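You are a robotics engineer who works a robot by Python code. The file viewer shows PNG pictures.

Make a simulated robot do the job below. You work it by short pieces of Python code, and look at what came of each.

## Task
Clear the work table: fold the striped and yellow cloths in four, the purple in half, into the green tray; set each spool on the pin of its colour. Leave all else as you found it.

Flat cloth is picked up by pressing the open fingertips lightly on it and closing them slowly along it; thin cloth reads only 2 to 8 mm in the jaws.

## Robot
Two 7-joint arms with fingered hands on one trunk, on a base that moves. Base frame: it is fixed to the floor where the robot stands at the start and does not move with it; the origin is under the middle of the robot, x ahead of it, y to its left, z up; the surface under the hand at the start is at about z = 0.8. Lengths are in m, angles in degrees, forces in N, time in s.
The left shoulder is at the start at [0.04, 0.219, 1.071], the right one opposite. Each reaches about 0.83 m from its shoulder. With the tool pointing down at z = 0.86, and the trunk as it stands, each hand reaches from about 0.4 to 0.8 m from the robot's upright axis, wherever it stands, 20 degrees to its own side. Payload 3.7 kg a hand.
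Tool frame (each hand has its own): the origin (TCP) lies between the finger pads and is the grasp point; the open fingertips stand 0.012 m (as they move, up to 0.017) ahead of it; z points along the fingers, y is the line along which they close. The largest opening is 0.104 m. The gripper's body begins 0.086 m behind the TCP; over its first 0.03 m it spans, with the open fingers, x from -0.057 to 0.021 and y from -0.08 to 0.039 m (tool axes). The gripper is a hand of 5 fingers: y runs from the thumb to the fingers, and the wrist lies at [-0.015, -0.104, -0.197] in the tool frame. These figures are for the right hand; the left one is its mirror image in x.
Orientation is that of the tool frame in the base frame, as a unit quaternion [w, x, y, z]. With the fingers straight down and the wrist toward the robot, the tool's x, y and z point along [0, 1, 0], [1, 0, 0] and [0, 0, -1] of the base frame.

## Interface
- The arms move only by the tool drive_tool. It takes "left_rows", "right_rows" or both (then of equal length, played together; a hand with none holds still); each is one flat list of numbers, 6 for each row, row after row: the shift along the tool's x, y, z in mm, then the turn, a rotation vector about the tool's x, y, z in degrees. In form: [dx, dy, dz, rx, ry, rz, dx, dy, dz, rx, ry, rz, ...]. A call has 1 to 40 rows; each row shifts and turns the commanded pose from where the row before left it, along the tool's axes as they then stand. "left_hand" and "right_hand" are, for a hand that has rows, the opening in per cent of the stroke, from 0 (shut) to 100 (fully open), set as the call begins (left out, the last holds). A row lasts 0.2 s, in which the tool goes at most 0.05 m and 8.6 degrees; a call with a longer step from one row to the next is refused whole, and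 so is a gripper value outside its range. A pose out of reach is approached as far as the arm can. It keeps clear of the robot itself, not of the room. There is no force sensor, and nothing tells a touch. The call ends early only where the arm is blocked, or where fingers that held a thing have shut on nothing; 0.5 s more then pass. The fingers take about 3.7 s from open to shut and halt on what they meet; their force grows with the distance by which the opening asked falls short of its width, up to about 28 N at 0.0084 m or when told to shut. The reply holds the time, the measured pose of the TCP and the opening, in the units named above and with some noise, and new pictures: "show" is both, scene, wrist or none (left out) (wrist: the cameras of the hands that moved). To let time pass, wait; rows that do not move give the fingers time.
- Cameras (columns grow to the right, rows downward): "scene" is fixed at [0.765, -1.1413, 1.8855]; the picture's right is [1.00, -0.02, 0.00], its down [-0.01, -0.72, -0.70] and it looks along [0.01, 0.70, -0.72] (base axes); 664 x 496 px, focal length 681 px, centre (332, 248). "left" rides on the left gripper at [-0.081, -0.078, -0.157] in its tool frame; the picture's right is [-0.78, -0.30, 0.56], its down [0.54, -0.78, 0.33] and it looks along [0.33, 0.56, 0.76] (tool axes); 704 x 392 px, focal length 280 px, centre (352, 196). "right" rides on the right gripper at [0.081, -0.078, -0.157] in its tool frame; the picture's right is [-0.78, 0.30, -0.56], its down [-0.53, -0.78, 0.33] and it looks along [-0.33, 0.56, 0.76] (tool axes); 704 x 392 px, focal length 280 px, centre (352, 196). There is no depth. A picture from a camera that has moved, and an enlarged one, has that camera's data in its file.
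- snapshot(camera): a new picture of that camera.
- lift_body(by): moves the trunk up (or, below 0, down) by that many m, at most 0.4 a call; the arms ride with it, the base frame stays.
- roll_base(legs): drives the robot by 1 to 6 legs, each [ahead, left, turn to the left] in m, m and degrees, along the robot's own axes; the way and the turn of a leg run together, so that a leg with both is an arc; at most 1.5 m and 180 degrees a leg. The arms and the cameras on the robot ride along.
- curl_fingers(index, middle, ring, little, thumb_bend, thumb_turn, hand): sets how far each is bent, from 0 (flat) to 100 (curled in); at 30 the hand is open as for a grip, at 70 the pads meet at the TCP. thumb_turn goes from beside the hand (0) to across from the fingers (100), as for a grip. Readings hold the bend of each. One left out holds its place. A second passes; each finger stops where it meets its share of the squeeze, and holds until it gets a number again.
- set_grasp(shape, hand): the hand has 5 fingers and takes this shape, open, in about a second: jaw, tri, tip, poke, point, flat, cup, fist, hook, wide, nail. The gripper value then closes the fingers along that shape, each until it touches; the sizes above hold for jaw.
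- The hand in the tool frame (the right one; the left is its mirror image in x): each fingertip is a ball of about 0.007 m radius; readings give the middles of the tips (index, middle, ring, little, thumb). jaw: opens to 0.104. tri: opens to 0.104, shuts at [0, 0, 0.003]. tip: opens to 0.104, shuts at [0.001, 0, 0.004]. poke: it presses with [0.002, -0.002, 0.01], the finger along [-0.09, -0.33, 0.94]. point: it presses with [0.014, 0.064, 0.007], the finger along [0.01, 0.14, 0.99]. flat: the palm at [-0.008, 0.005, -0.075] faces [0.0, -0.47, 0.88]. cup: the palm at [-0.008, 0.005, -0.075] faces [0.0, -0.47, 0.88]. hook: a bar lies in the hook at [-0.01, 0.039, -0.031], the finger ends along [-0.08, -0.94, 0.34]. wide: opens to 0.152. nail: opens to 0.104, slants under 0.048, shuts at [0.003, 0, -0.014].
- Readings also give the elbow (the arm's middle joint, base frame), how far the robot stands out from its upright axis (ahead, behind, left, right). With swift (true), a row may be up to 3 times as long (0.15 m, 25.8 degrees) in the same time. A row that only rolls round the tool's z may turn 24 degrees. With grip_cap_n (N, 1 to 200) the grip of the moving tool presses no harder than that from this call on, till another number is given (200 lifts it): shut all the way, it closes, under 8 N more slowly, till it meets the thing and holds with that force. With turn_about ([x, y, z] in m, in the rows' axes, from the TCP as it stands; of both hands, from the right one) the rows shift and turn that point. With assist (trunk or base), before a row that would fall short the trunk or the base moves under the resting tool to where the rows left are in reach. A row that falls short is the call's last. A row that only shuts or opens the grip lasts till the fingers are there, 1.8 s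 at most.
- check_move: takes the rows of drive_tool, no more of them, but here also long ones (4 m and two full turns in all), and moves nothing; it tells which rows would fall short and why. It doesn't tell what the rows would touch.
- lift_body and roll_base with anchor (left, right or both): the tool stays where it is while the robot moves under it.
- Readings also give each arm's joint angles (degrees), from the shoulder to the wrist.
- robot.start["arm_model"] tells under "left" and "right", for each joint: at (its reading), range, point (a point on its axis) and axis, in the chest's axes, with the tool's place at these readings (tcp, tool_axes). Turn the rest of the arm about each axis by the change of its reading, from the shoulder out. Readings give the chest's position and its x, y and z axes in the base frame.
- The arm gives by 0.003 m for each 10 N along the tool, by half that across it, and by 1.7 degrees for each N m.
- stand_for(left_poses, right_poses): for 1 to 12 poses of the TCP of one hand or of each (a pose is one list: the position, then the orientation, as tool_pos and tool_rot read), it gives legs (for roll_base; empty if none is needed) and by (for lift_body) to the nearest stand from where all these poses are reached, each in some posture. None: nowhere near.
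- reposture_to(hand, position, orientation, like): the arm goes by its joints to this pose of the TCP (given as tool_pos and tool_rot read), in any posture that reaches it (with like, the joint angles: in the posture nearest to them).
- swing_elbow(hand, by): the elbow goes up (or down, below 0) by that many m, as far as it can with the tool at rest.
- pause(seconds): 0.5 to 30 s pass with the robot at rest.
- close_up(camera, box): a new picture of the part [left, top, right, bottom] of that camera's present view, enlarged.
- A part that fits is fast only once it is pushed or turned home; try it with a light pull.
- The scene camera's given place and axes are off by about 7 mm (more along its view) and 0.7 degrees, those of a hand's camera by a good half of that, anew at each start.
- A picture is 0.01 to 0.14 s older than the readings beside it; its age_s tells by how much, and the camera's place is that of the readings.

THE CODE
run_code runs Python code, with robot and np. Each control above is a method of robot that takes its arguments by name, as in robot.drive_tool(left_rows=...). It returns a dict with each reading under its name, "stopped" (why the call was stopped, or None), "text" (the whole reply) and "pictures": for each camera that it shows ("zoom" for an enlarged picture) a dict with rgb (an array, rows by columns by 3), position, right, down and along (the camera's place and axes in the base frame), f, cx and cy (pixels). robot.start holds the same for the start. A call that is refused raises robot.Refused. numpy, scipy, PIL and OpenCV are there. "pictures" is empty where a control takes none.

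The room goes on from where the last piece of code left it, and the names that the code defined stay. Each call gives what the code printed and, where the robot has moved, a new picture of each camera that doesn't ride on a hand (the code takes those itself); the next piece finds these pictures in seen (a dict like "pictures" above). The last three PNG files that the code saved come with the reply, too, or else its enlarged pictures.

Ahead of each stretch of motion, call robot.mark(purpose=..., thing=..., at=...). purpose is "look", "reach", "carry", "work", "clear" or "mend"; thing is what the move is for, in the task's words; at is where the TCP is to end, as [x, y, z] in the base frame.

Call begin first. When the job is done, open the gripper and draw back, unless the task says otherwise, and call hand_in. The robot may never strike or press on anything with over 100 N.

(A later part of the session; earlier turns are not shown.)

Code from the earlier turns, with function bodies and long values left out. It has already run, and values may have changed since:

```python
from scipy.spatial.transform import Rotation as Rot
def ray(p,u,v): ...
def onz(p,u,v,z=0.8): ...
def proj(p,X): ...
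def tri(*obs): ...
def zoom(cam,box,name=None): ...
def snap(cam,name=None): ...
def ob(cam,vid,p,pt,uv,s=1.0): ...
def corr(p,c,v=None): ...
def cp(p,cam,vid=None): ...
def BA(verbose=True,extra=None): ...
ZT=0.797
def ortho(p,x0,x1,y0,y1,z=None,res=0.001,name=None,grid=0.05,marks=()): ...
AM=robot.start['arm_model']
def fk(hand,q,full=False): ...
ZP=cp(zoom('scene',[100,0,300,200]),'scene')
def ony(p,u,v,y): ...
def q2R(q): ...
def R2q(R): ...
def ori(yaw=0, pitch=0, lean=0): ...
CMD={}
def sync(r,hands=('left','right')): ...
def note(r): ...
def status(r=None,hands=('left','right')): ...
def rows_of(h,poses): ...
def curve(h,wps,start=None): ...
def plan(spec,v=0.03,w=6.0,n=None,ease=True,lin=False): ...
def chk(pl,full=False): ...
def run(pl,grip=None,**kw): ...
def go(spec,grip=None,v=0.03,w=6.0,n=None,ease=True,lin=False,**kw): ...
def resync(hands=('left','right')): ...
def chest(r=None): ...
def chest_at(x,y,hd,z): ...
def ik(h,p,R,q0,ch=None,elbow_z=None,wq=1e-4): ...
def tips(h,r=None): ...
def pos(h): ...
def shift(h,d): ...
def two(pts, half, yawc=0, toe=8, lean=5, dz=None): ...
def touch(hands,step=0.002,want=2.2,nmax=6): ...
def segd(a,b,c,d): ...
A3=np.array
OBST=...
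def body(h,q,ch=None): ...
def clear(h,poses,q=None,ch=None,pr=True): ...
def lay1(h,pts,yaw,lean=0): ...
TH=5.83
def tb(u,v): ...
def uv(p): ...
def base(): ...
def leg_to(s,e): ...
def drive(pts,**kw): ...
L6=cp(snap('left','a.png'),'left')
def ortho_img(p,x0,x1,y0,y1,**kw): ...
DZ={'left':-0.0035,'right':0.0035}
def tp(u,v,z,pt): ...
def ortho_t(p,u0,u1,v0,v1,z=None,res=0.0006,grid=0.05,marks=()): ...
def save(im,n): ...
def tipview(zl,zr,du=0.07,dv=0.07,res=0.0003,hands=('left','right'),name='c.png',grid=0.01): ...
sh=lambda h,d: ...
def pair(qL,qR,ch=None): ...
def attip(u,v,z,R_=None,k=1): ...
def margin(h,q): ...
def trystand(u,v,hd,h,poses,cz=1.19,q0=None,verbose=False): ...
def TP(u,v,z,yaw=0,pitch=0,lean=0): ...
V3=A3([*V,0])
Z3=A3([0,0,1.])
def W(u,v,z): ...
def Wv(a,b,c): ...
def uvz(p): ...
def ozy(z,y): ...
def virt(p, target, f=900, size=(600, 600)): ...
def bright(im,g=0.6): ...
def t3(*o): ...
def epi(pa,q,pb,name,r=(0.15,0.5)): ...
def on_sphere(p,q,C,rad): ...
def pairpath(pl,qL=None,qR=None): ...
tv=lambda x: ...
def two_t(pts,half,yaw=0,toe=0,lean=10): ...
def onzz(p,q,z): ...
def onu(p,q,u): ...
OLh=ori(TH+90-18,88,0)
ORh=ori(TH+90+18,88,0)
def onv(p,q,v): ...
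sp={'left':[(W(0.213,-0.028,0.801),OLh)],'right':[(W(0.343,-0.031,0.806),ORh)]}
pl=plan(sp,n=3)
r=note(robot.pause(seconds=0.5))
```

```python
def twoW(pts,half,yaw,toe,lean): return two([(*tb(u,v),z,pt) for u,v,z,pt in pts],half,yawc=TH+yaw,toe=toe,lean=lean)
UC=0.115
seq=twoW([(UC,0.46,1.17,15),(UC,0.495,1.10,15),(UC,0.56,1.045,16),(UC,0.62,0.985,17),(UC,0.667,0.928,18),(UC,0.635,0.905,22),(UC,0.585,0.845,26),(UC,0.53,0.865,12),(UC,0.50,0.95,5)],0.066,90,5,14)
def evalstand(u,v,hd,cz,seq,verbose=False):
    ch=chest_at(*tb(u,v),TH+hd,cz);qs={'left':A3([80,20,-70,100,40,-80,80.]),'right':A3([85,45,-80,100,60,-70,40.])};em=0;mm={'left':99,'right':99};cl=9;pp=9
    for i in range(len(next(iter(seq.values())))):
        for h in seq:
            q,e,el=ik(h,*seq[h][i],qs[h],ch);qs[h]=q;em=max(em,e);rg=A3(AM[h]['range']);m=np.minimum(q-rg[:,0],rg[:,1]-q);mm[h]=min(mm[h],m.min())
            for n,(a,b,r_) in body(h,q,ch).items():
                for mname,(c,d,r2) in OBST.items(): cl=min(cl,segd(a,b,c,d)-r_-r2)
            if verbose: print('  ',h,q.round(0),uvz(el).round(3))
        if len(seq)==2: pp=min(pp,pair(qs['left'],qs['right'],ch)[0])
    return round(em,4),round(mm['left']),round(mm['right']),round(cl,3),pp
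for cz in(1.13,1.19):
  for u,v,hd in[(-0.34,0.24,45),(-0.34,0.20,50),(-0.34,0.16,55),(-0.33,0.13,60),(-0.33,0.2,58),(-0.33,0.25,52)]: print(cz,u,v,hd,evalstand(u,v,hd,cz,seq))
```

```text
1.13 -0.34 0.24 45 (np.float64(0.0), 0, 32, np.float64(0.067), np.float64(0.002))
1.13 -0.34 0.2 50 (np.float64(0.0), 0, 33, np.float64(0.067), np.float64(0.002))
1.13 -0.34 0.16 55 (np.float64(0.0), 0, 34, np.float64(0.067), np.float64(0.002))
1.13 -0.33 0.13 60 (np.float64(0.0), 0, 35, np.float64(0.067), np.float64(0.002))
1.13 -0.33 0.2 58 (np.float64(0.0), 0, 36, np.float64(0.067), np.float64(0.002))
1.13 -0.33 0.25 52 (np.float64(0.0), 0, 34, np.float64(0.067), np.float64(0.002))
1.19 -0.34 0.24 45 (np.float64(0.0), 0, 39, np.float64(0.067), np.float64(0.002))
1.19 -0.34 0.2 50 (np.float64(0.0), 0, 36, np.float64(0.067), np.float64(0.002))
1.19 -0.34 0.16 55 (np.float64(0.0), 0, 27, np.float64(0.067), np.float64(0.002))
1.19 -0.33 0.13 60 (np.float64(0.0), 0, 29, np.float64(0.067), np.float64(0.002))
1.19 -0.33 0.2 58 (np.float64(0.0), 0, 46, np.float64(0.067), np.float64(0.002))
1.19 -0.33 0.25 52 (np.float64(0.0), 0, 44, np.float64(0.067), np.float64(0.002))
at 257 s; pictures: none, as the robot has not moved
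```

```python
print(evalstand(-0.33,0.16,60,1.19,seq,True))
for cz in(1.19,1.23):
  for u,v,hd in[(-0.32,0.08,65),(-0.32,0.10,75),(-0.32,0.16,70)]: print(cz,u,v,hd,evalstand(u,v,hd,cz,seq))
```

```text
left [ 105.  -20.  -78.   78.   48. -115.  115.] [-0.252  0.483  1.269]
   right [ 83.  67. -54.  91. 107. -69.  -4.] [0.195 0.062 1.186]
   left [  97.  -15.  -85.   81.   44. -109.  118.] [-0.263  0.509  1.23 ]
   right [ 75.  64. -57.  90. 104. -60.  -7.] [0.195 0.076 1.163]
   left [  92.  -10.  -92.   79.   39. -100.  117.] [-0.284  0.534  1.201]
   right [ 72.  54. -60.  80. 100. -54. -11.] [0.188 0.13  1.139]
   left [ 86.  -6. -97.  73.  34. -89. 116.] [-0.298  0.546  1.17 ]
   right [ 69.  42. -61.  65. 100. -48. -20.] [0.169 0.186 1.113]
   left [  81.   -6. -101.   63.   29.  -79.  116.] [-0.301  0.544  1.139]
   right [ 67.  30. -59.  47. 103. -46. -33.] [0.136 0.241 1.09 ]
   left [  78.   -9. -105.   65.   24.  -85.  122.] [-0.289  0.53   1.122]
   right [ 59.  37. -57.  58. 104. -39. -34.] [0.149 0.193 1.065]
   left [  70.  -16. -111.   60.   18.  -88.  130.] [-0.27   0.491  1.081]
   right [ 44.  42. -49.  65. 111. -33. -46.] [0.143 0.138 1.024]
   left [  73.  -13. -103.   72.   27.  -90.  126.] [-0.279  0.509  1.096]
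   right [ 51.  51. -57.  75. 101. -43. -27.] [0.169 0.112 1.066]
   left [ 80. -11. -92.  81.  37. -97. 121.] [-0.279  0.524  1.137]
   right [ 61.  57. -57.  83.  98. -58. -15.] [0.185 0.099 1.11 ]
(np.float64(0.0), 0, 45, np.float64(0.067), np.float64(0.002))
1.19 -0.32 0.08 65 (np.float64(0.0028), 5, 6, np.float64(0.067), np.float64(0.002))
1.19 -0.32 0.1 75 (np.float64(0.0257), 0, 38, np.float64(0.072), np.float64(0.01))
1.19 -0.32 0.16 70 (np.float64(0.0164), 0, 36, np.float64(0.067), np.float64(0.003))
1.23 -0.32 0.08 65 (np.float64(0.0876), 3, 0, np.float64(0.067), np.float64(-0.0))
1.23 -0.32 0.1 75 (np.float64(0.0363), 0, 32, np.float64(0.072), np.float64(0.01))
1.23 -0.32 0.16 70 (np.float64(0.019), 0, 30, np.float64(0.067), np.float64(0.005))
at 257 s; pictures: none, as the robot has not moved
```

```python
def asym(pts,half=0.066,yawc=90,tl=18,tr=6,ll=12,lr=14):
    a=np.radians(yawc);lv=Wv(-np.sin(a),np.cos(a),0)
    return {'left':[(W(u,v,z+DZ['left'])+half*lv,ori(TH+yawc-tl,pt,ll)) for u,v,z,pt in pts],'right':[(W(u,v,z+DZ['right'])-half*lv,ori(TH+yawc+tr,pt,-lr)) for u,v,z,pt in pts]}
seq=asym([(UC,0.46,1.165,25),(UC,0.495,1.10,22),(UC,0.56,1.045,20),(UC,0.62,0.985,20),(UC,0.667,0.928,20),(UC,0.635,0.905,22),(UC,0.585,0.845,26),(UC,0.53,0.865,12),(UC,0.50,0.95,5)])
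for u,v,hd in[(-0.34,0.16,55),(-0.34,0.2,50),(-0.35,0.2,55),(-0.33,0.12,58),(-0.33,0.14,52)]: print(u,v,hd,evalstand(u,v,hd,1.19,seq))
def rel_to(b,P):  # table pose seen from stand b=(u,v,hd) -> same relative pose at the present base
    out={}
    cur=base();Rr=Rot.from_euler('z',cur[2]-(TH+b[2]),degrees=True);o=A3([*tb(b[0],b[1]),0]);c=A3([cur[0],cur[1],0])
    return {h:[(c+Rr.apply(p-o),Rr*R) for p,R in L] for h,L in P.items()}
B=(-0.34,0.16,55)
end=rel_to(B,asym([(UC,0.44,1.05,25)]));print({h:uvz(end[h][0][0]) for h in end})
mid=[(0.278,-0.035,0.86,72),(0.285,-0.03,0.95,50)]
sp={h:[(W(u+(-0.065 if h=='left' else 0.065),v,z+DZ[h]),ori(TH+90+yy,pt,0)*Rot.from_euler('x',0)) for (u,v,z,pt),yy in zip(mid,((-17,-14) if h=='left' else (17,20)))]+end[h] for h in end}
for h,s in(('left',1),('right',-1)):
    sp[h][0]=(sp[h][0][0],ori(TH+90,72,0)*Rot.from_euler('y',0));sp[h][1]=(sp[h][1][0],None)
    inpl=(ori(TH+90,88,0).inv()*CMD[h][1])   # in-plane turn of the grip
    sp[h][0]=(sp[h][0][0],ori(TH+90,72,0)*inpl);sp[h][1]=(sp[h][1][0],ori(TH+94,50,0)*inpl)
pl=plan(sp,v=0.022,w=6);chk(pl);pairpath(pl);print(len(pl['left']),[round(np.linalg.norm(a[0]-b[0]),4) for a,b in zip(pl['left'],pl['right'])])
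```

```text
-0.34 0.16 55 (np.float64(0.0), 0, 28, np.float64(0.066), np.float64(0.033))
-0.34 0.2 50 (np.float64(0.0), 0, 36, np.float64(0.066), np.float64(0.033))
-0.35 0.2 55 (np.float64(0.0), 0, 44, np.float64(0.066), np.float64(0.033))
-0.33 0.12 58 (np.float64(0.0014), 2, 6, np.float64(0.066), np.float64(0.033))
-0.33 0.14 52 (np.float64(0.0583), 0, 0, np.float64(0.066), np.float64(0.028))
{'left': array([ 0.4159, -0.1781,  1.0465]), 'right': array([ 0.5239, -0.1023,  1.0535])}
check: every row is in reach
left fingertips at the last pose, as now bent (base frame): [[0.842, -0.737, 1.045], [0.831, -0.741, 1.043], [0.814, -0.756, 1.039], [0.799, -0.766, 1.049], [0.845, -0.75, 1.039]]
right fingertips at the last pose, as now bent (base frame): [[0.93, -0.661, 1.051], [0.942, -0.65, 1.046], [0.957, -0.641, 1.044], [0.971, -0.63, 1.053], [0.942, -0.666, 1.046]]
pair (np.float64(0.025), 'cam', 'cam', 0) [ 105.  -15.  -82.   89.   43. -115.  113.] [113.  71. -98.  94. 130. -46. -19.]
24 [np.float64(0.1302), np.float64(0.1303), np.float64(0.1303), np.float64(0.1302), np.float64(0.1301), np.float64(0.1301), np.float64(0.1301), np.float64(0.1302), np.float64(0.1302), np.float64(0.1301), np.float64(0.1296), np.float64(0.129), np.float64(0.1281), np.float64(0.1272), np.float64(0.1263), np.float64(0.1256), np.float64(0.1251), np.float64(0.1251), np.float64(0.1254), np.float64(0.1262), np.float64(0.1273), np.float64(0.1288), np.float64(0.1304), np.float64(0.1322)]
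at 257 s; pictures: scene
```

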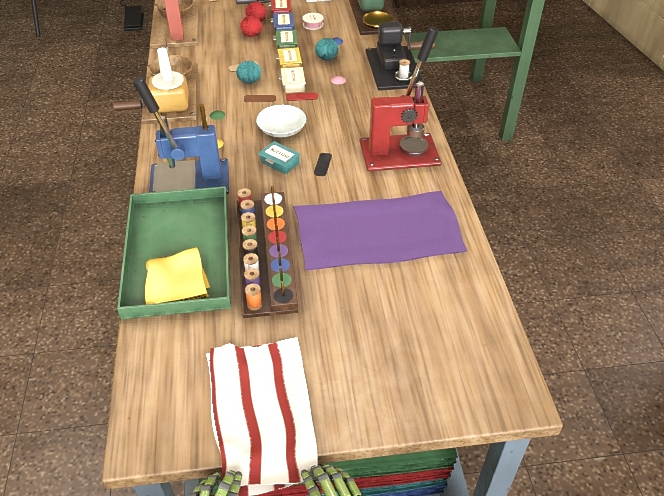

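```python
robot.mark(purpose='carry',thing='striped cloth',at=list(W(UC,0.44,1.17)))
r=note(robot.lift_body(by=0.12));print(r['stopped']);sync(r)
B=(-0.345,0.18,55)
end=rel_to(B,asym([(UC,0.44,1.175,28)]))
sp={}
for h,s in(('left',1),('right',-1)):
    inpl=(ori(TH+90,88,0).inv()*CMD[h][1]);L=[]
    for (u,v,z,pt,yw) in[(0.295,-0.04,1.02,60,95),(0.37,-0.08,1.12,38,108)]:
        a=np.radians(yw);L.append((W(u,v,z+DZ[h])+s*0.0655*Wv(-np.sin(a),np.cos(a),0),ori(TH+yw,pt,0)*inpl))
    sp[h]=L+end[h]
pl=plan(sp,v=0.024,w=6);chk(pl);pairpath(pl)
r=run(pl);status()
snap('left','a.png');snap('right','b.png');
```

```text
None
check: every row is in reach
left fingertips at the last pose, as now bent (base frame): [[0.859, -0.749, 1.172], [0.847, -0.753, 1.17], [0.83, -0.768, 1.166], [0.816, -0.779, 1.175], [0.861, -0.762, 1.166]]
right fingertips at the last pose, as now bent (base frame): [[0.948, -0.675, 1.179], [0.959, -0.664, 1.173], [0.974, -0.654, 1.171], [0.989, -0.644, 1.18], [0.959, -0.679, 1.173]]
pair (np.float64(0.025), 'cam', 'cam', 0) [ 110.  -19.  -86.   88.   46. -115.  117.] [ 150.   68. -147.   96.  -22.   37.  140.]
t 264.5 stopped None base [0.7278, -1.2121, 95.9] chest z 1.1891
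  left [ 0.8575 -0.7581  1.1726] err mm [ 2.2 -0.6  1.1] deg [0.2 0.1 0.1] w 0.0 bend [67.0, 69.0, 71.0, 72.0, 70.0, 100.0] 
     q [112.3, -18.2, -87.0, 88.1, 49.5, -113.6, 118.7] elbow [0.5971, -0.9121, 1.303]
  right [ 0.9566 -0.6757  1.1803] err mm [ 1.6 -4.6  1.8] deg [0.1 0.4 0. ] w 0.0 bend [69.0, 71.0, 72.0, 72.0, 70.0, 100.0] 
     q [102.3, 75.9, -84.4, 97.6, 126.8, -47.6, -17.6] elbow [1.235, -1.0259, 1.2119]
at 266 s; pictures: scene, a.png, b.png
```

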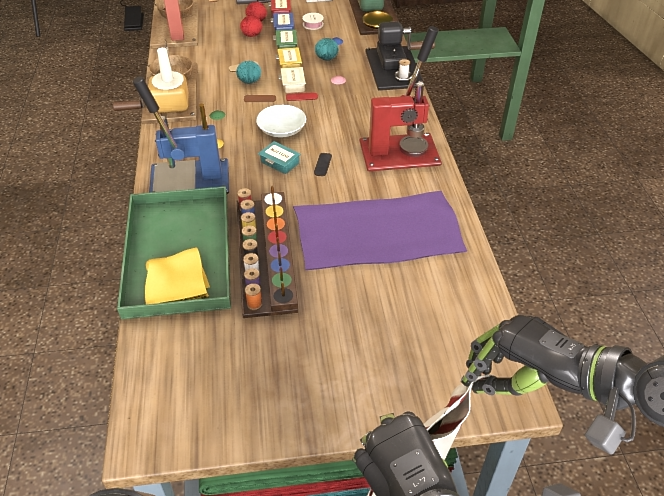

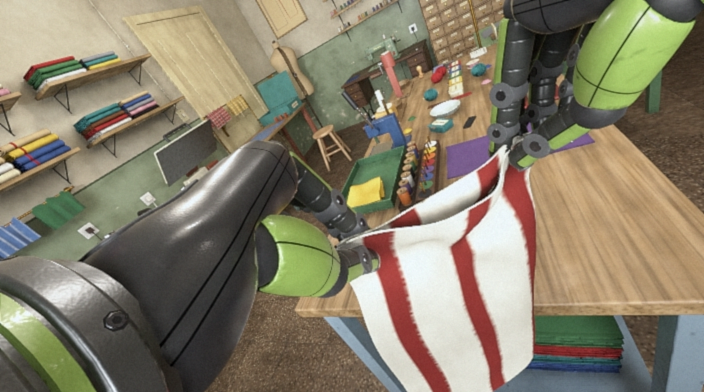

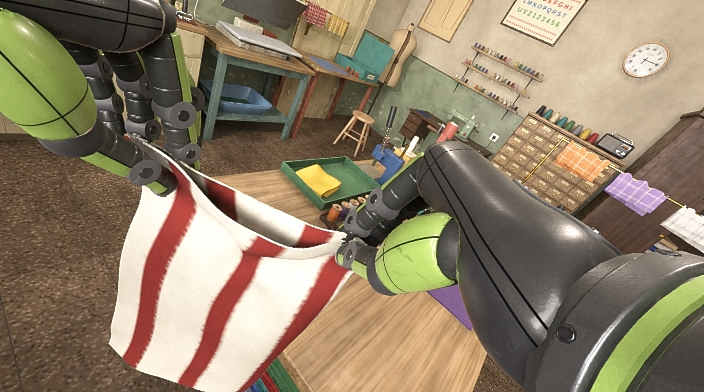

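```python
r=drive([[*tb(-0.20,-0.42),TH+75],[*tb(-0.37,-0.10),TH+60],[*tb(B[0],B[1]),TH+B[2]]]);status();print(uvz(pos('left')),uvz(pos('right')),uv(base()))
PL=cp(snap('left','a.png'),'left');PR=cp(snap('right','b.png'),'right');PS=cp(zoom('scene',[60,60,330,330],'c.png'),'scene')
```

```text
[[0.1499, 0.4834, -15.07], [0.2312, 0.2803, -15.0], [0.2497, 0.1294, -5.0]]
t 274.9 stopped None base [0.0479, -0.4664, 60.6] chest z 1.189
  left [ 0.4179 -0.1647  1.1726] err mm [0. 0. 0.] deg [0. 0. 0.] w 0.0 bend [67.0, 70.0, 71.0, 72.0, 70.0, 100.0] 
     q [112.4, -18.4, -86.9, 87.8, 49.7, -113.7, 118.4] elbow [0.1169, -0.142, 1.3031]
  right [ 0.5461 -0.1543  1.1796] err mm [0. 0. 0.] deg [0. 0. 0.] w 0.0 bend [69.0, 71.0, 72.0, 72.0, 70.0, 100.0] 
     q [102.1, 75.9, -84.2, 97.4, 127.4, -47.7, -18.5] elbow [0.571, -0.6031, 1.2121]
[0.0566 0.4426 1.1726] [0.1851 0.44   1.1796] [-0.3422  0.1801]
at 277 s; pictures: scene, a.png, b.png, c.png
```

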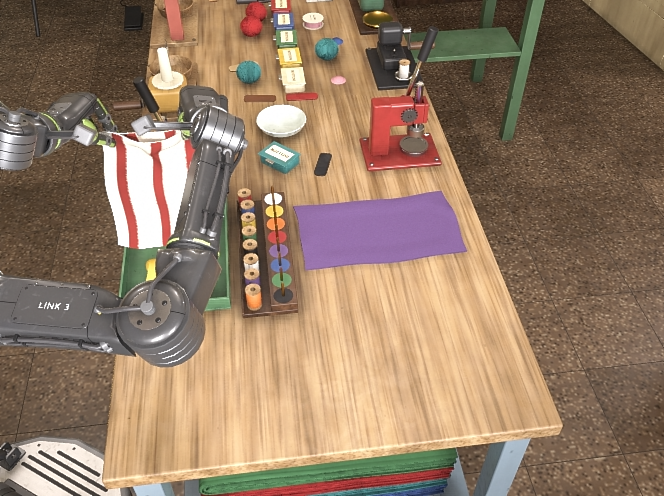

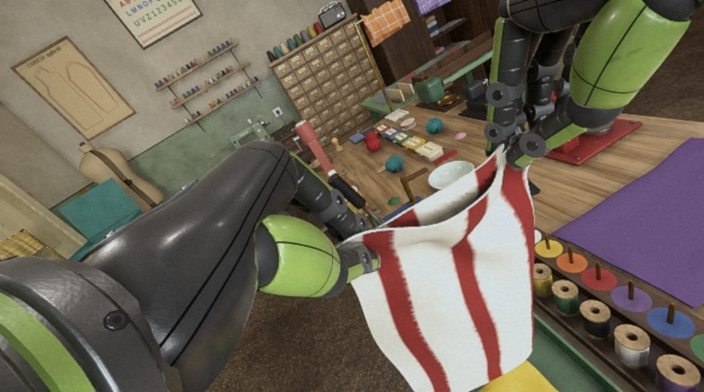

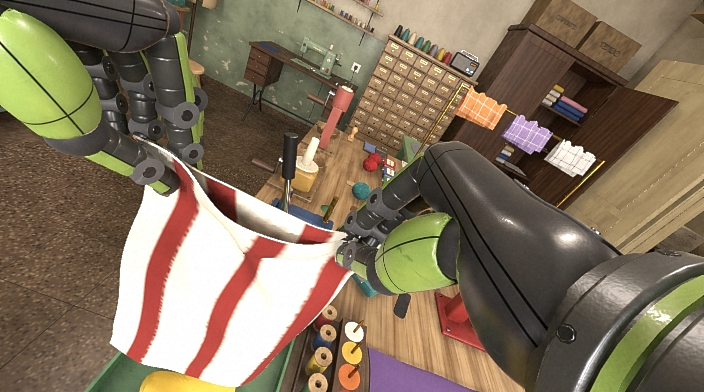

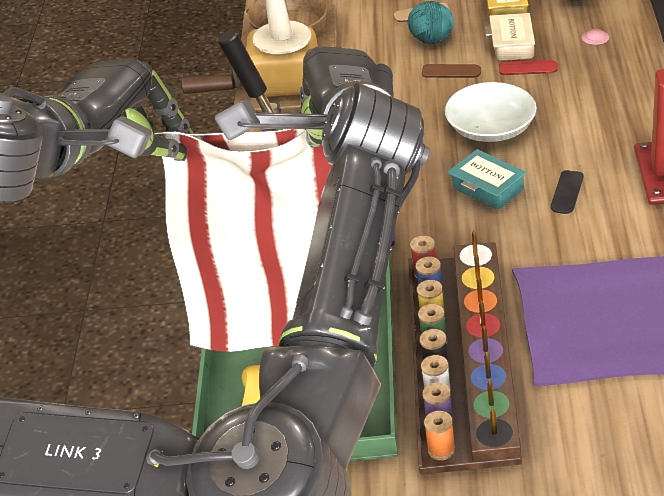

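```python
t3((PS,191,346),(PR,110,344));t3((PS,228,350),(PR,146,364));t3((PS,273,347),(PR,178,382));t3((PL,531,357),(PR,236,388));t3((PL,503,377),(PR,197,386))
zoom('scene',[80,30,250,200],'a.png');
LV=tri((PS,232,42),(PR,291,135))[0];print('lever top',uvz(LV),tri((PS,232,42),(PR,291,135))[1],uvz(OBST['lever'][1]))
```

```text
[0.0039 0.4642 0.8753] [0.0006, 0.0006]
[0.0468 0.4606 0.8668] [0.0032, 0.0032]
[0.0954 0.4499 0.8765] [0.0001, 0.0001]
[0.1615 0.4607 0.8765] [0.0024, 0.0024]
[0.1177 0.4519 0.8831] [0.0022, 0.0022]
lever top [0.0876 0.6528 1.1399] [0.0007, 0.0007] [0.0699 0.7295 1.1   ]
at 280 s; pictures: a.png
```

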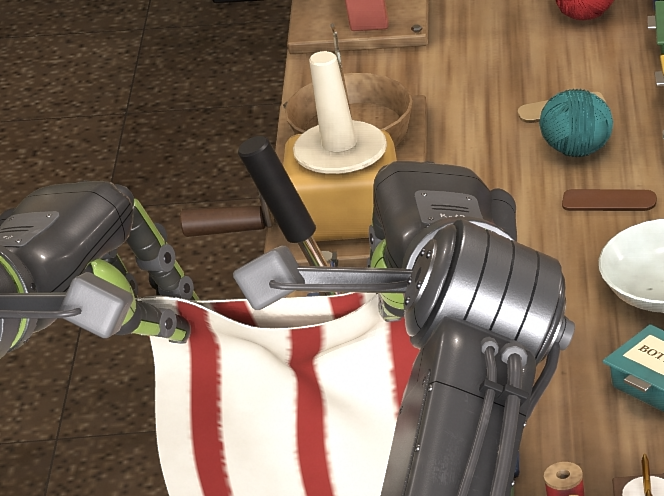

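```python
PLz=cp(zoom('left',[300,130,440,240],'a.png'),'left');PRz=cp(zoom('right',[230,115,370,245],'b.png'),'right')
save(L6['rgb'][20:200,0:260].repeat(3,0).repeat(3,1),'c.png')
for v in(0.66,0.69,0.72,0.75):
    o,d=ray(ZP,180,200);t=(v-uv(o)[1])/(d@V3);X=o+d*t;print(uvz(X),proj(PRz,X),proj(PLz,X))
    o,d=ray(ZP,278,380);t=(v-uv(o)[1])/(d@V3);X=o+d*t;print('   hub',uvz(X),proj(L6,X)*3-[0,60],proj(PRz,X))
```

```text
[0.0836 0.66   1.1409] [323.9753  50.1036] [239.9322 146.9497]
   hub [0.133  0.66   0.9552] [147.4234 250.4566] [301.2138 374.3412]
[0.0782 0.69   1.1227] [319.9336  60.14  ] [233.77   166.3816]
   hub [0.1288 0.69   0.9324] [216.8501 250.1996] [299.0118 367.1274]
[0.0729 0.72   1.1045] [316.497   68.6737] [228.5223 182.9298]
   hub [0.1247 0.72   0.9097] [276.4287 249.979 ] [297.0986 360.8598]
[0.0675 0.75   1.0863] [313.5391  76.0187] [223.9995 197.1918]
   hub [0.1205 0.75   0.8869] [328.116  249.7877] [295.421  355.3637]
at 280 s; pictures: a.png, b.png, c.png
```

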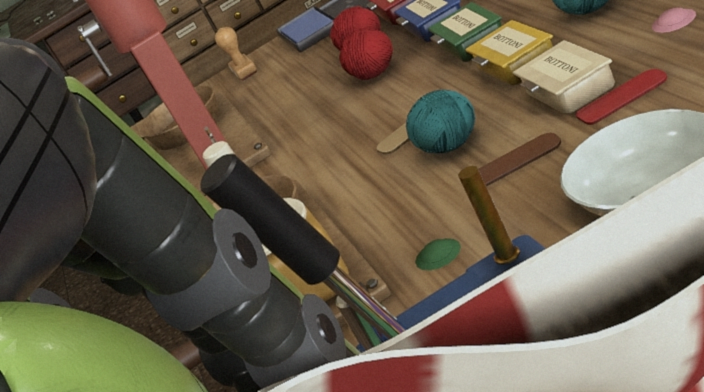

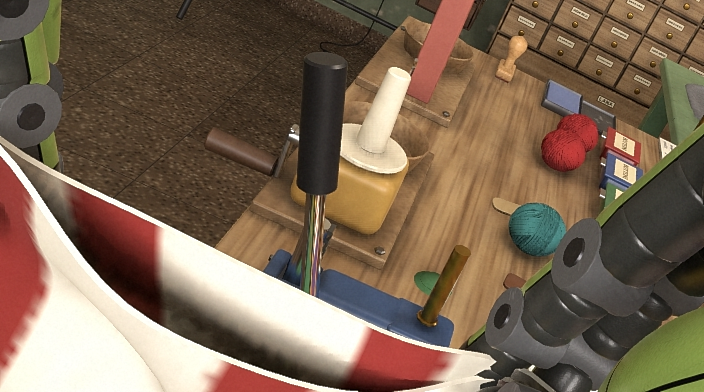

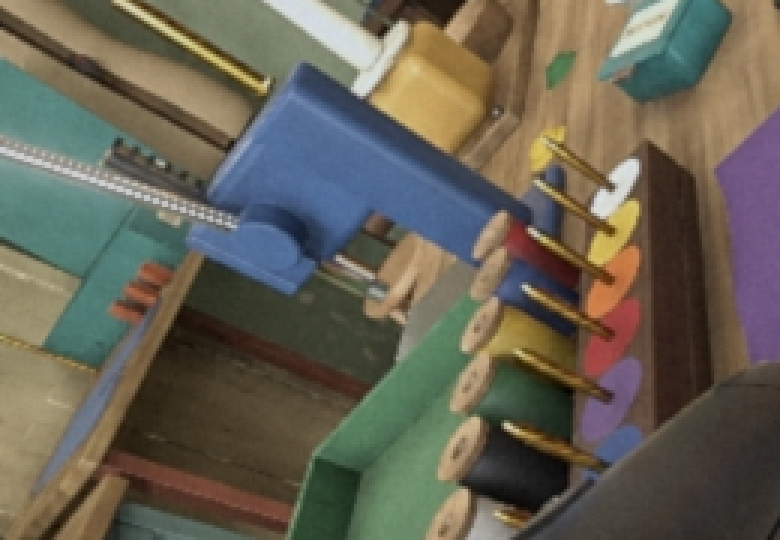

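```python
def asym2(pts,dzs,dvs=None,**kw):
    sp=asym(pts,**kw);dvs=dvs or [0]*len(pts)
    for h,s in(('left',-0.5),('right',0.5)): sp[h]=[(p+s*(Z3*dz+V3*dv),R) for (p,R),dz,dv in zip(sp[h],dzs,dvs)]
    return sp
sp=asym2([(0.123,0.492,1.125,25),(0.123,0.52,1.087,22),(0.12,0.56,1.048,20)],[0.008,0.008,0.008])
pl=plan(sp,v=0.015);chk(pl);pairpath(pl);clear('left',pl['left']);clear('right',pl['right'])
robot.mark(purpose='work',thing='striped cloth',at=list(W(0.12,0.56,1.048)))
r=run(pl);status()
PL=cp(snap('left','a.png'),'left');PR=cp(snap('right','b.png'),'right');PS=cp(zoom('scene',[70,110,270,320],'c.png'),'scene')
```

```text
check: every row is in reach
left fingertips at the last pose, as now bent (base frame): [[0.41, -0.044, 1.04], [0.398, -0.042, 1.037], [0.376, -0.043, 1.034], [0.358, -0.042, 1.044], [0.404, -0.057, 1.035]]
right fingertips at the last pose, as now bent (base frame): [[0.525, -0.032, 1.055], [0.541, -0.03, 1.05], [0.559, -0.031, 1.048], [0.576, -0.029, 1.058], [0.532, -0.042, 1.051]]
pair (np.float64(0.03), 'cam', 'cam', 0) [ 98.  -3. -99.  91.  42. -95. 119.] [ 91.  53. -90.  78. 124. -41. -24.]
left min clearance (np.float64(0.146), 'palm', 'lever', 14) lowest 1.13 ik err 0.0 end q [ 98.  -3. -99.  91.  42. -95. 119.] elbow [ 0.067 -0.066  1.23 ]
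right min clearance (np.float64(0.196), 'palm', 'lever', 14) lowest 1.129 ik err 0.0 end q [ 91.  53. -90.  78. 124. -41. -24.] elbow [ 0.576 -0.477  1.193]
t 283.0 stopped None base [0.0479, -0.4663, 60.6] chest z 1.1878
  left [ 0.4038 -0.0492  1.0412] err mm [ 0.4 -1.   0.7] deg [ 0.3 -0.3  0.1] w 0.0 bend [67.0, 70.0, 71.0, 72.0, 70.0, 100.0] 
     q [94.5, -2.6, -95.2, 91.2, 37.5, -97.9, 116.0] elbow [0.0641, -0.0631, 1.211]
  right [ 0.5335 -0.0356  1.0554] err mm [-1.3 -0.8 -0.1] deg [0.2 0.1 0. ] w 0.0 bend [69.0, 71.0, 72.0, 72.0, 70.0, 100.0] 
     q [91.4, 54.1, -90.0, 79.7, 123.6, -40.2, -23.5] elbow [0.574, -0.4799, 1.193]
at 284 s; pictures: scene, a.png, b.png, c.png
```

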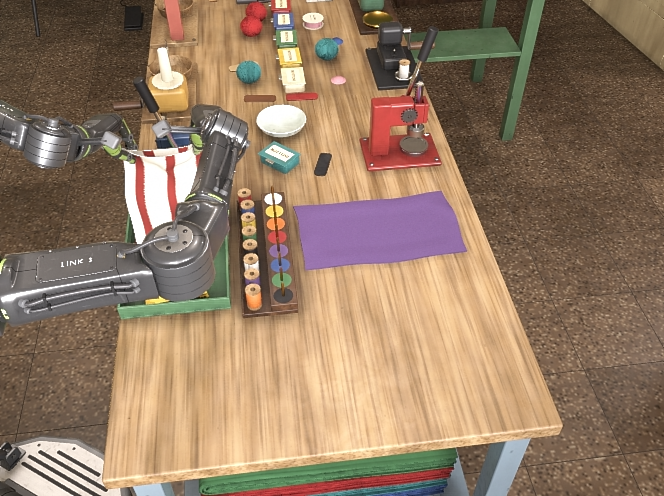

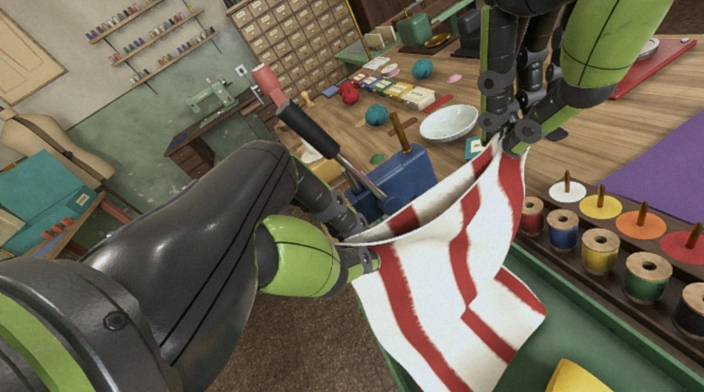

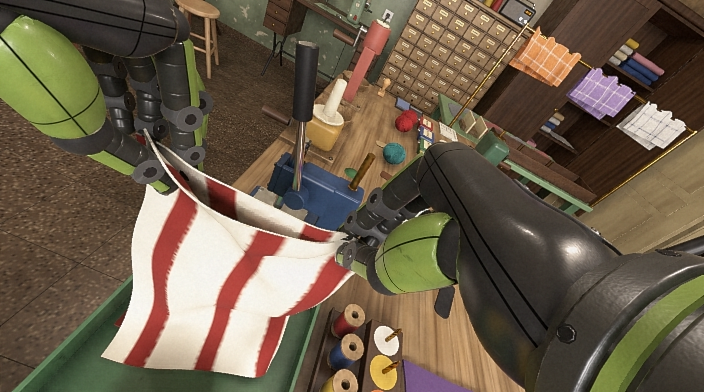

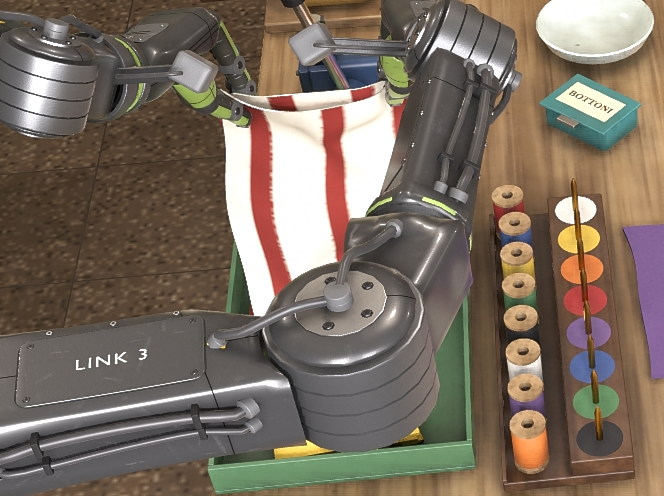

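```python
PRz=cp(zoom('right',[60,240,340,392],'a.png'),'right');PLz=cp(zoom('left',[360,220,620,392],'b.png'),'left')
save(np.hstack([ortho_t(PL,-0.03,0.27,0.42,0.72,z=0.80,res=0.0007,grid=0.02),ortho_t(PR,-0.03,0.27,0.42,0.72,z=0.808,res=0.0007,grid=0.02)]),'c.png')
```

```text
at 284 s; pictures: a.png, b.png, c.png
```

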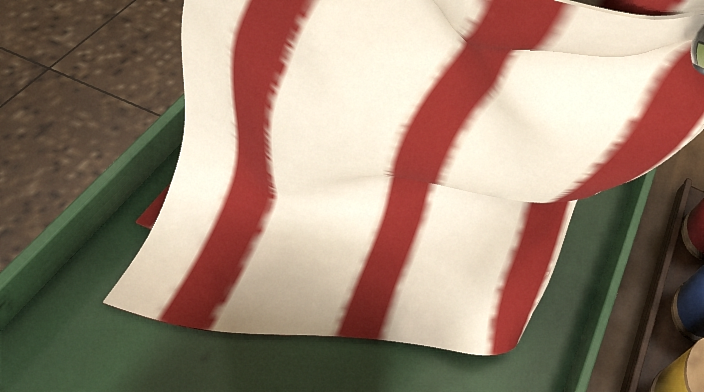

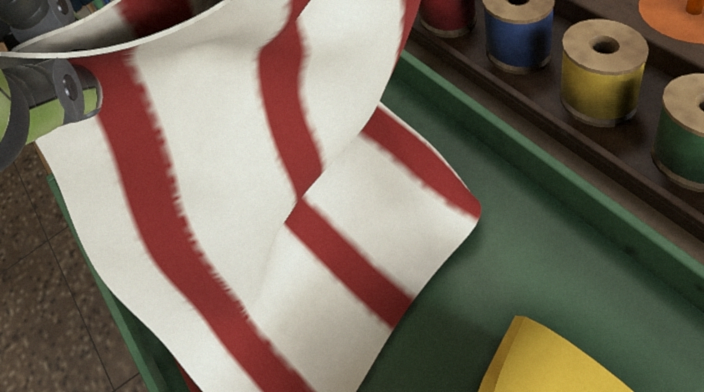

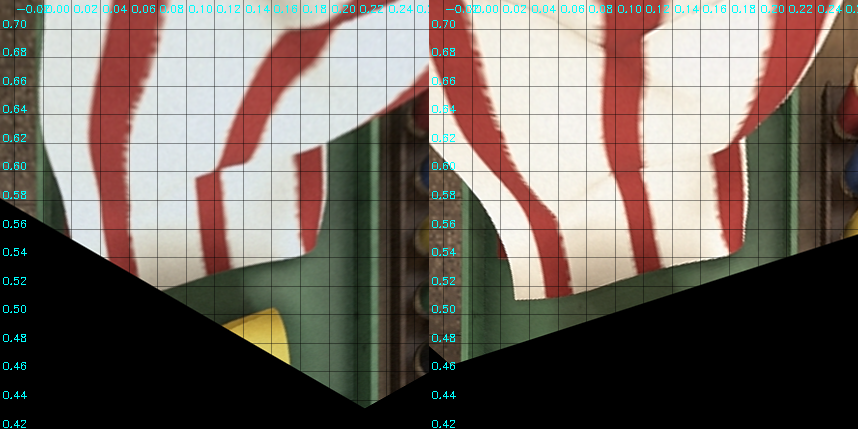

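```python
sp=asym2([(0.117,0.615,0.992,20),(0.115,0.668,0.933,20)],[0.005,0.002],[0.004,0.008])
pl=plan(sp,v=0.016);clear('left',pl['left']);clear('right',pl['right'])
r=run(pl)
if not r['stopped']:
    sp=asym2([(0.113,0.648,0.912,22),(0.112,0.62,0.878,25),(0.111,0.604,0.848,26)],[0,0,0],[0.012,0.014,0.014])
    robot.mark(purpose='work',thing='striped cloth',at=list(W(0.111,0.604,0.848)))
    r=go(sp,v=0.014)
status()
PL=cp(snap('left','a.png'),'left');PR=cp(snap('right','b.png'),'right')
save(np.hstack([ortho_t(PL,-0.03,0.27,0.42,0.72,z=0.802,res=0.0007,grid=0.02),ortho_t(PR,-0.03,0.27,0.42,0.72,z=0.81,res=0.0007,grid=0.02)]),'c.png')
```

```text
left min clearance (np.float64(0.067), 'palm', 'lever', 12) lowest 1.02 ik err 0.0 end q [  84.    5. -104.   79.   27.  -78.  115.] elbow [ 0.031 -0.042  1.152]
right min clearance (np.float64(0.072), 'palm', 'head', 12) lowest 1.027 ik err 0.0 end q [ 77.  27. -83.  43. 130. -40. -44.] elbow [ 0.515 -0.352  1.124]
t 289.6 stopped None base [0.0479, -0.4663, 60.6] chest z 1.1885
  left [ 0.3911 -0.0128  0.8451] err mm [ 0.4 -0.5  0.6] deg [ 0.2 -0.2  0.2] w 0.0 bend [67.0, 70.0, 71.0, 72.0, 70.0, 100.0] 
     q [69.0, -2.4, -106.2, 77.4, 8.6, -88.0, 123.3] elbow [0.0521, -0.082, 1.071]
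  right [0.5197 0.0139 0.8513] err mm [-0.9 -1.1 -0.2] deg [-0.2  0.1  0.1] w 0.0 bend [69.0, 71.0, 72.0, 72.0, 70.0, 100.0] 
     q [59.7, 38.3, -74.3, 58.2, 135.5, -29.3, -58.7] elbow [0.5311, -0.4271, 1.062]
at 290 s; pictures: scene, a.png, b.png, c.png
```

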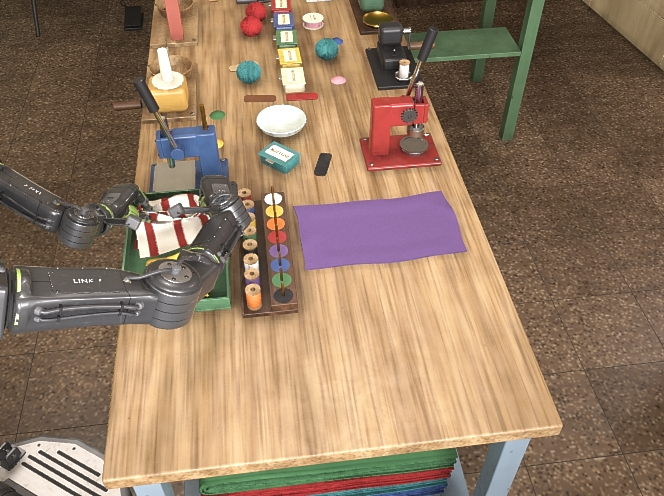

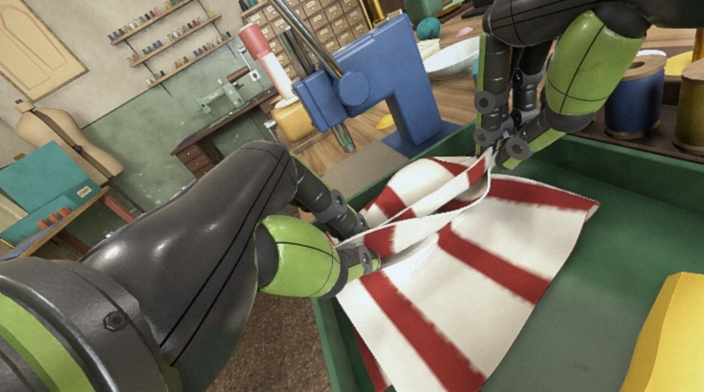

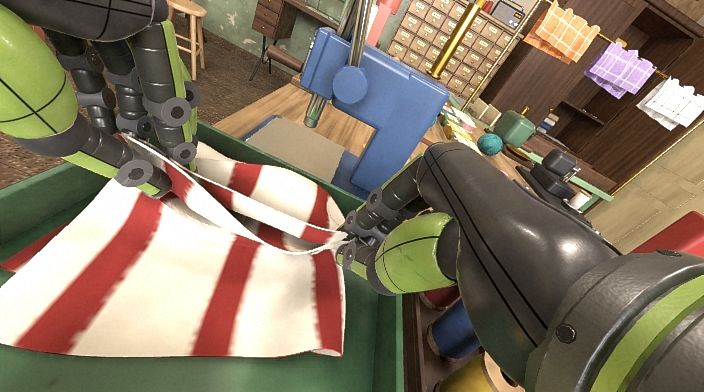

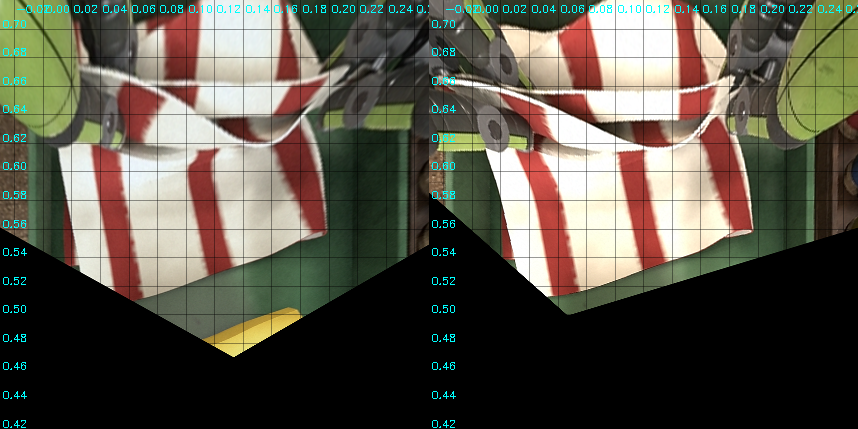

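```python
import inspect
status()
```

```text
t 289.6 stopped None base [0.0479, -0.4663, 60.6] chest z 1.1885
  left [ 0.3911 -0.0128  0.8451] err mm [ 0.4 -0.5  0.6] deg [ 0.2 -0.2  0.2] w 0.0 bend [67.0, 70.0, 71.0, 72.0, 70.0, 100.0] 
     q [69.0, -2.4, -106.2, 77.4, 8.6, -88.0, 123.3] elbow [0.0521, -0.082, 1.071]
  right [0.5197 0.0139 0.8513] err mm [-0.9 -1.1 -0.2] deg [-0.2  0.1  0.1] w 0.0 bend [69.0, 71.0, 72.0, 72.0, 70.0, 100.0] 
     q [59.7, 38.3, -74.3, 58.2, 135.5, -29.3, -58.7] elbow [0.5311, -0.4271, 1.062]
at 290 s; pictures: none, as the robot has not moved
```

```python
s=snap('scene','s.png');l=snap('left');r_=snap('right')
save(np.hstack([l['rgb'],r_['rgb']]),'lr.png')
c=proj(cp(s,'scene'),W(0.11,0.52,0.82));print(c)
z=zoom('scene',[c[0]-80,c[1]-70,c[0]+80,c[1]+50],'z.png')
print(OBST, DZ, ZT)
```

```text
[175.4879 243.364 ]
{'lever': (array([0.457, 0.122, 0.91 ]), array([0.402, 0.122, 1.1  ]), 0.015), 'hub': (array([0.457, 0.115, 0.908]), array([0.457, 0.16 , 0.908]), 0.018), 'rod': (array([0.52 , 0.168, 0.94 ]), array([0.52 , 0.168, 1.005]), 0.008), 'head': (array([0.43 , 0.155, 0.92 ]), array([0.52 , 0.165, 0.92 ]), 0.035), 'col': (array([0.52 , 0.165, 0.82 ]), array([0.52 , 0.165, 0.92 ]), 0.035), 'redpress': (array([0.95, 0.25, 0.82]), array([0.95, 0.26, 1.  ]), 0.04), 'redlever': (array([1.  , 0.23, 0.97]), array([1.04, 0.23, 1.16]), 0.02)} {'left': -0.0035, 'right': 0.0035} 0.797
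at 290 s; pictures: s.png, lr.png, z.png
```

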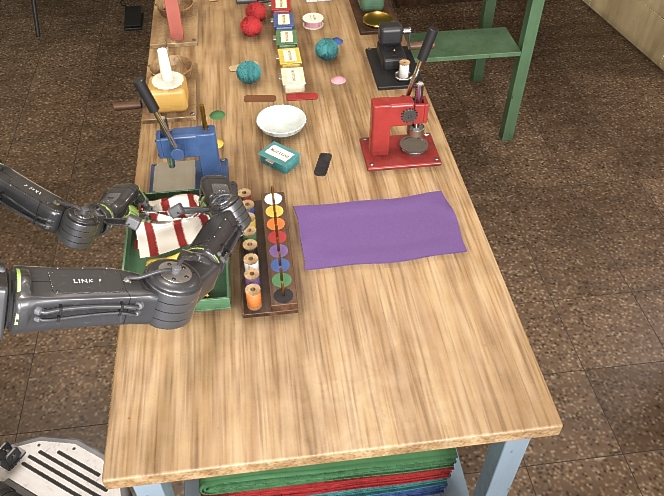

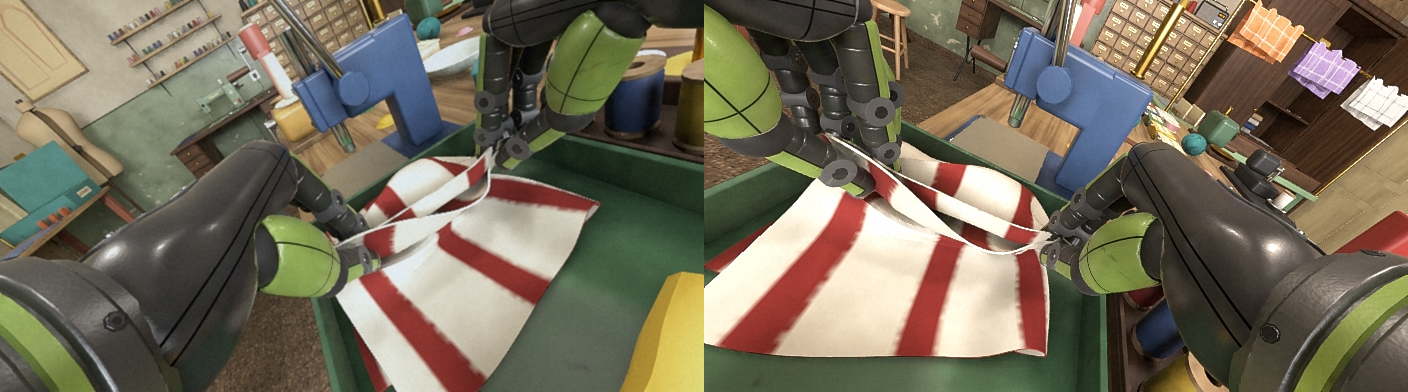

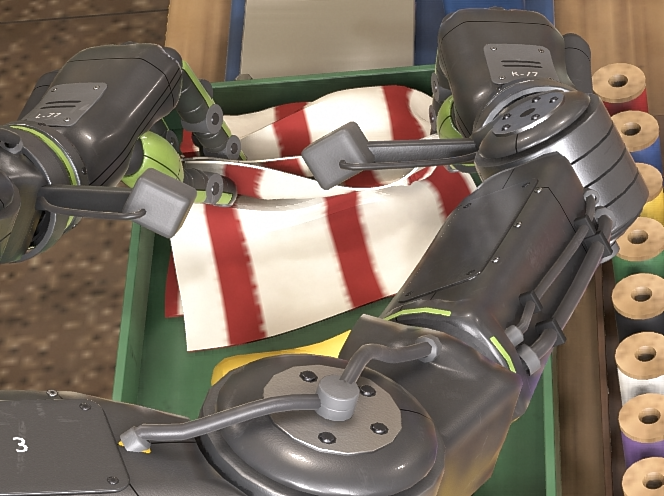

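```python
sp=asym2([(0.111,0.597,0.848,25)],[0],[0.020])
robot.mark(purpose='work',thing='striped cloth',at=[float(x) for x in sp['right'][-1][0]])
r=go(sp,n=2)
sp=asym2([(0.111,0.588,0.850,23),(0.111,0.570,0.856,18),(0.111,0.542,0.865,10)],[0,0,0],[0.02,0.02,0.02])
pl=plan(sp,n=8);pairpath(pl)
robot.mark(purpose='clear',thing='striped cloth',at=[float(x) for x in sp['right'][-1][0]])
r=run(pl,grip={'left':42,'right':42});status()
s=snap('scene');l=snap('left');r_=snap('right')
save(np.hstack([l['rgb'],r_['rgb']]),'lr.png')
z=zoom('scene',[c[0]-80,c[1]-70,c[0]+80,c[1]+50],'z.png')
```

```text
pair (np.float64(0.038), 'cam', 'cam', 0) [ 68.  -2. -95.  84.  20. -89. 113.] [ 73.  45. -91.  67. 125. -37. -37.]
t 293.4 stopped None base [0.0479, -0.4663, 60.6] chest z 1.1886
  left [ 0.3964 -0.077   0.8622] err mm [-0.9 -0.   0.7] deg [-0.1 -0.  -0. ] w 0.043 bend [53.0, 53.0, 53.0, 53.0, 55.0, 100.0] 
     q [63.3, -1.7, -89.3, 84.9, 15.1, -91.4, 108.9] elbow [0.044, -0.0888, 1.0468]
  right [ 0.5255 -0.0439  0.8688] err mm [-1.1 -0.2  0.3] deg [ 0.2 -0.1 -0.1] w 0.0434 bend [53.0, 53.0, 53.0, 53.0, 53.0, 100.0] 
     q [73.5, 46.1, -91.2, 68.9, 123.4, -35.8, -36.1] elbow [0.5581, -0.446, 1.1219]
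at 293 s; pictures: scene, lr.png, z.png
```

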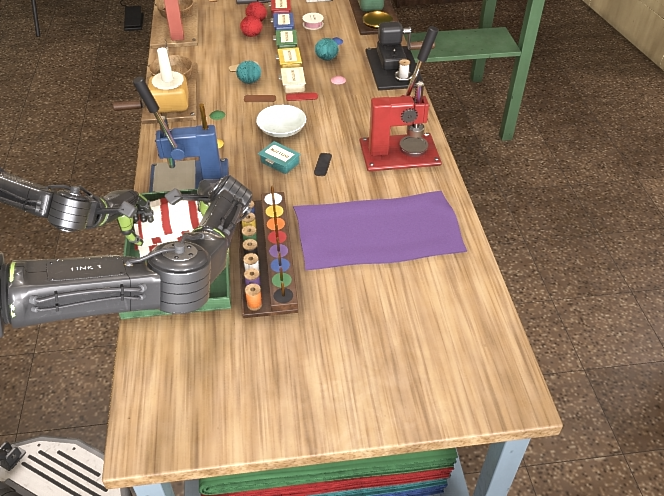

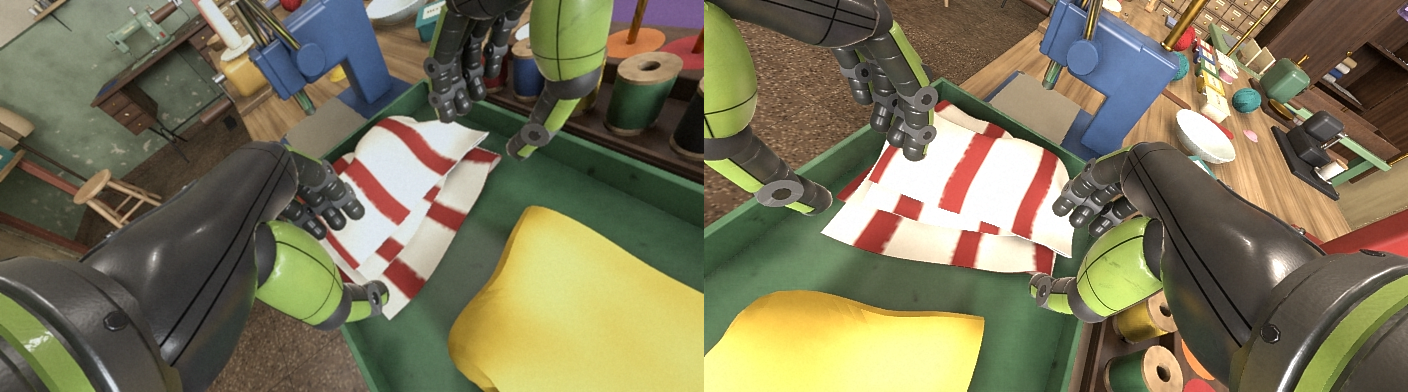

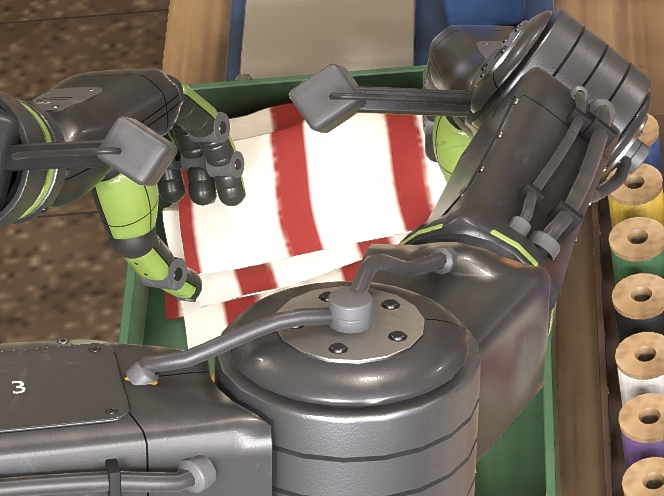

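```python
zl=zoom('left',[290,90,530,330],'zl.png');zr=zoom('right',[100,80,400,300],'zr.png')
a=ortho_t(cp(l,'left'),-0.02,0.25,0.42,0.72,z=0.812,res=0.0005);b=ortho_t(cp(r_,'right'),-0.02,0.25,0.42,0.72,z=0.812,res=0.0005)
save(np.hstack([a,b]),'o.png')
```

```text
at 293 s; pictures: zl.png, zr.png, o.png
```

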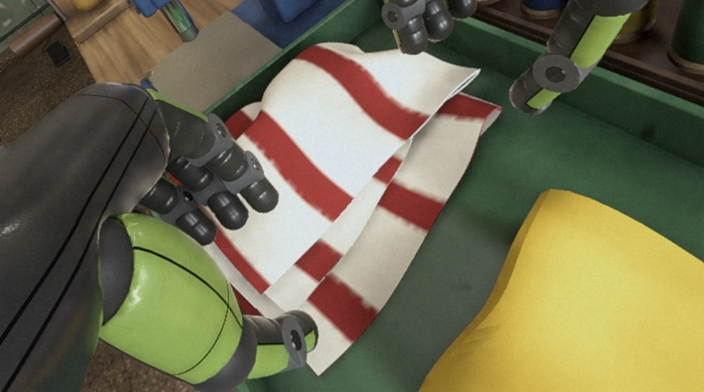

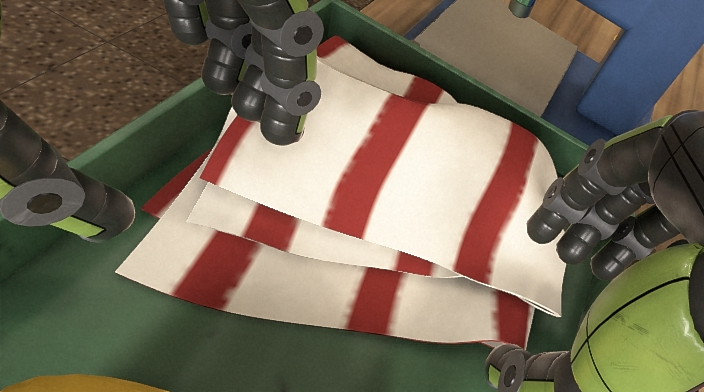

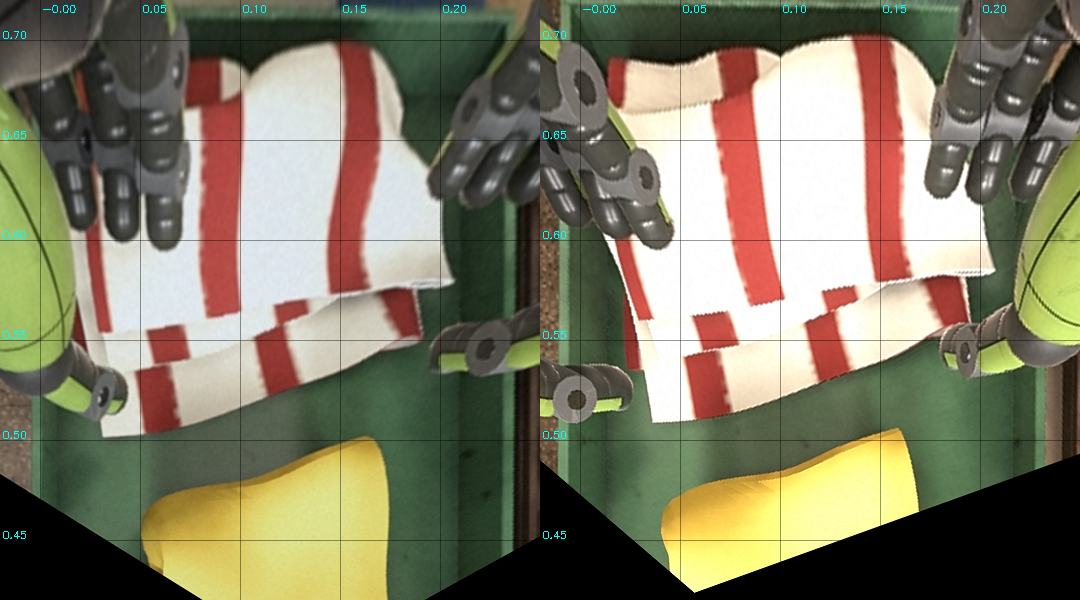

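```python
L=cp(zl,'left');Rr=cp(zr,'right')
cs={}
for n,a,b in [('A',(320,375),(116,271)),('C',(285,313),(187,221)),('D',(263,294),(200,177)),('E',(480,69),(561,316)),('F',(501,108),(525,348))]:
    print(n,end=' ');cs[n]=t3((L,*a),(Rr,*b))
print('B',uvz(onz(Rr,143,210,0.803)))
print('crease R',end=' ');t3((L,305,45),(Rr,522,124))
print(tips('left'),tips('right'))
```

```text
A [0.0292 0.5116 0.7956] [0.0031, 0.0031]
C [0.0321 0.5467 0.7953] [0.0006, 0.0006]
D [0.029  0.5586 0.8092] [0.0031, 0.0031]
E [0.2069 0.5826 0.8119] [0.0022, 0.0022]
F [0.1972 0.561  0.8022] [0.0036, 0.0036]
B [0.0194 0.5392 0.803 ]
crease R [0.1424 0.6541 0.8503] [0.002, 0.002]
[[ 0.4082 -0.0502  0.8638]
 [ 0.3918 -0.0452  0.862 ]
 [ 0.3747 -0.043   0.8615]
 [ 0.3588 -0.0386  0.8705]
 [ 0.3916 -0.1057  0.8525]] [[ 0.5142 -0.0167  0.8707]
 [ 0.5305 -0.013   0.8674]
 [ 0.5473 -0.0105  0.8669]
 [ 0.5633 -0.0066  0.8751]
 [ 0.5296 -0.0724  0.8607]]
at 293 s; pictures: none, as the robot has not moved
```

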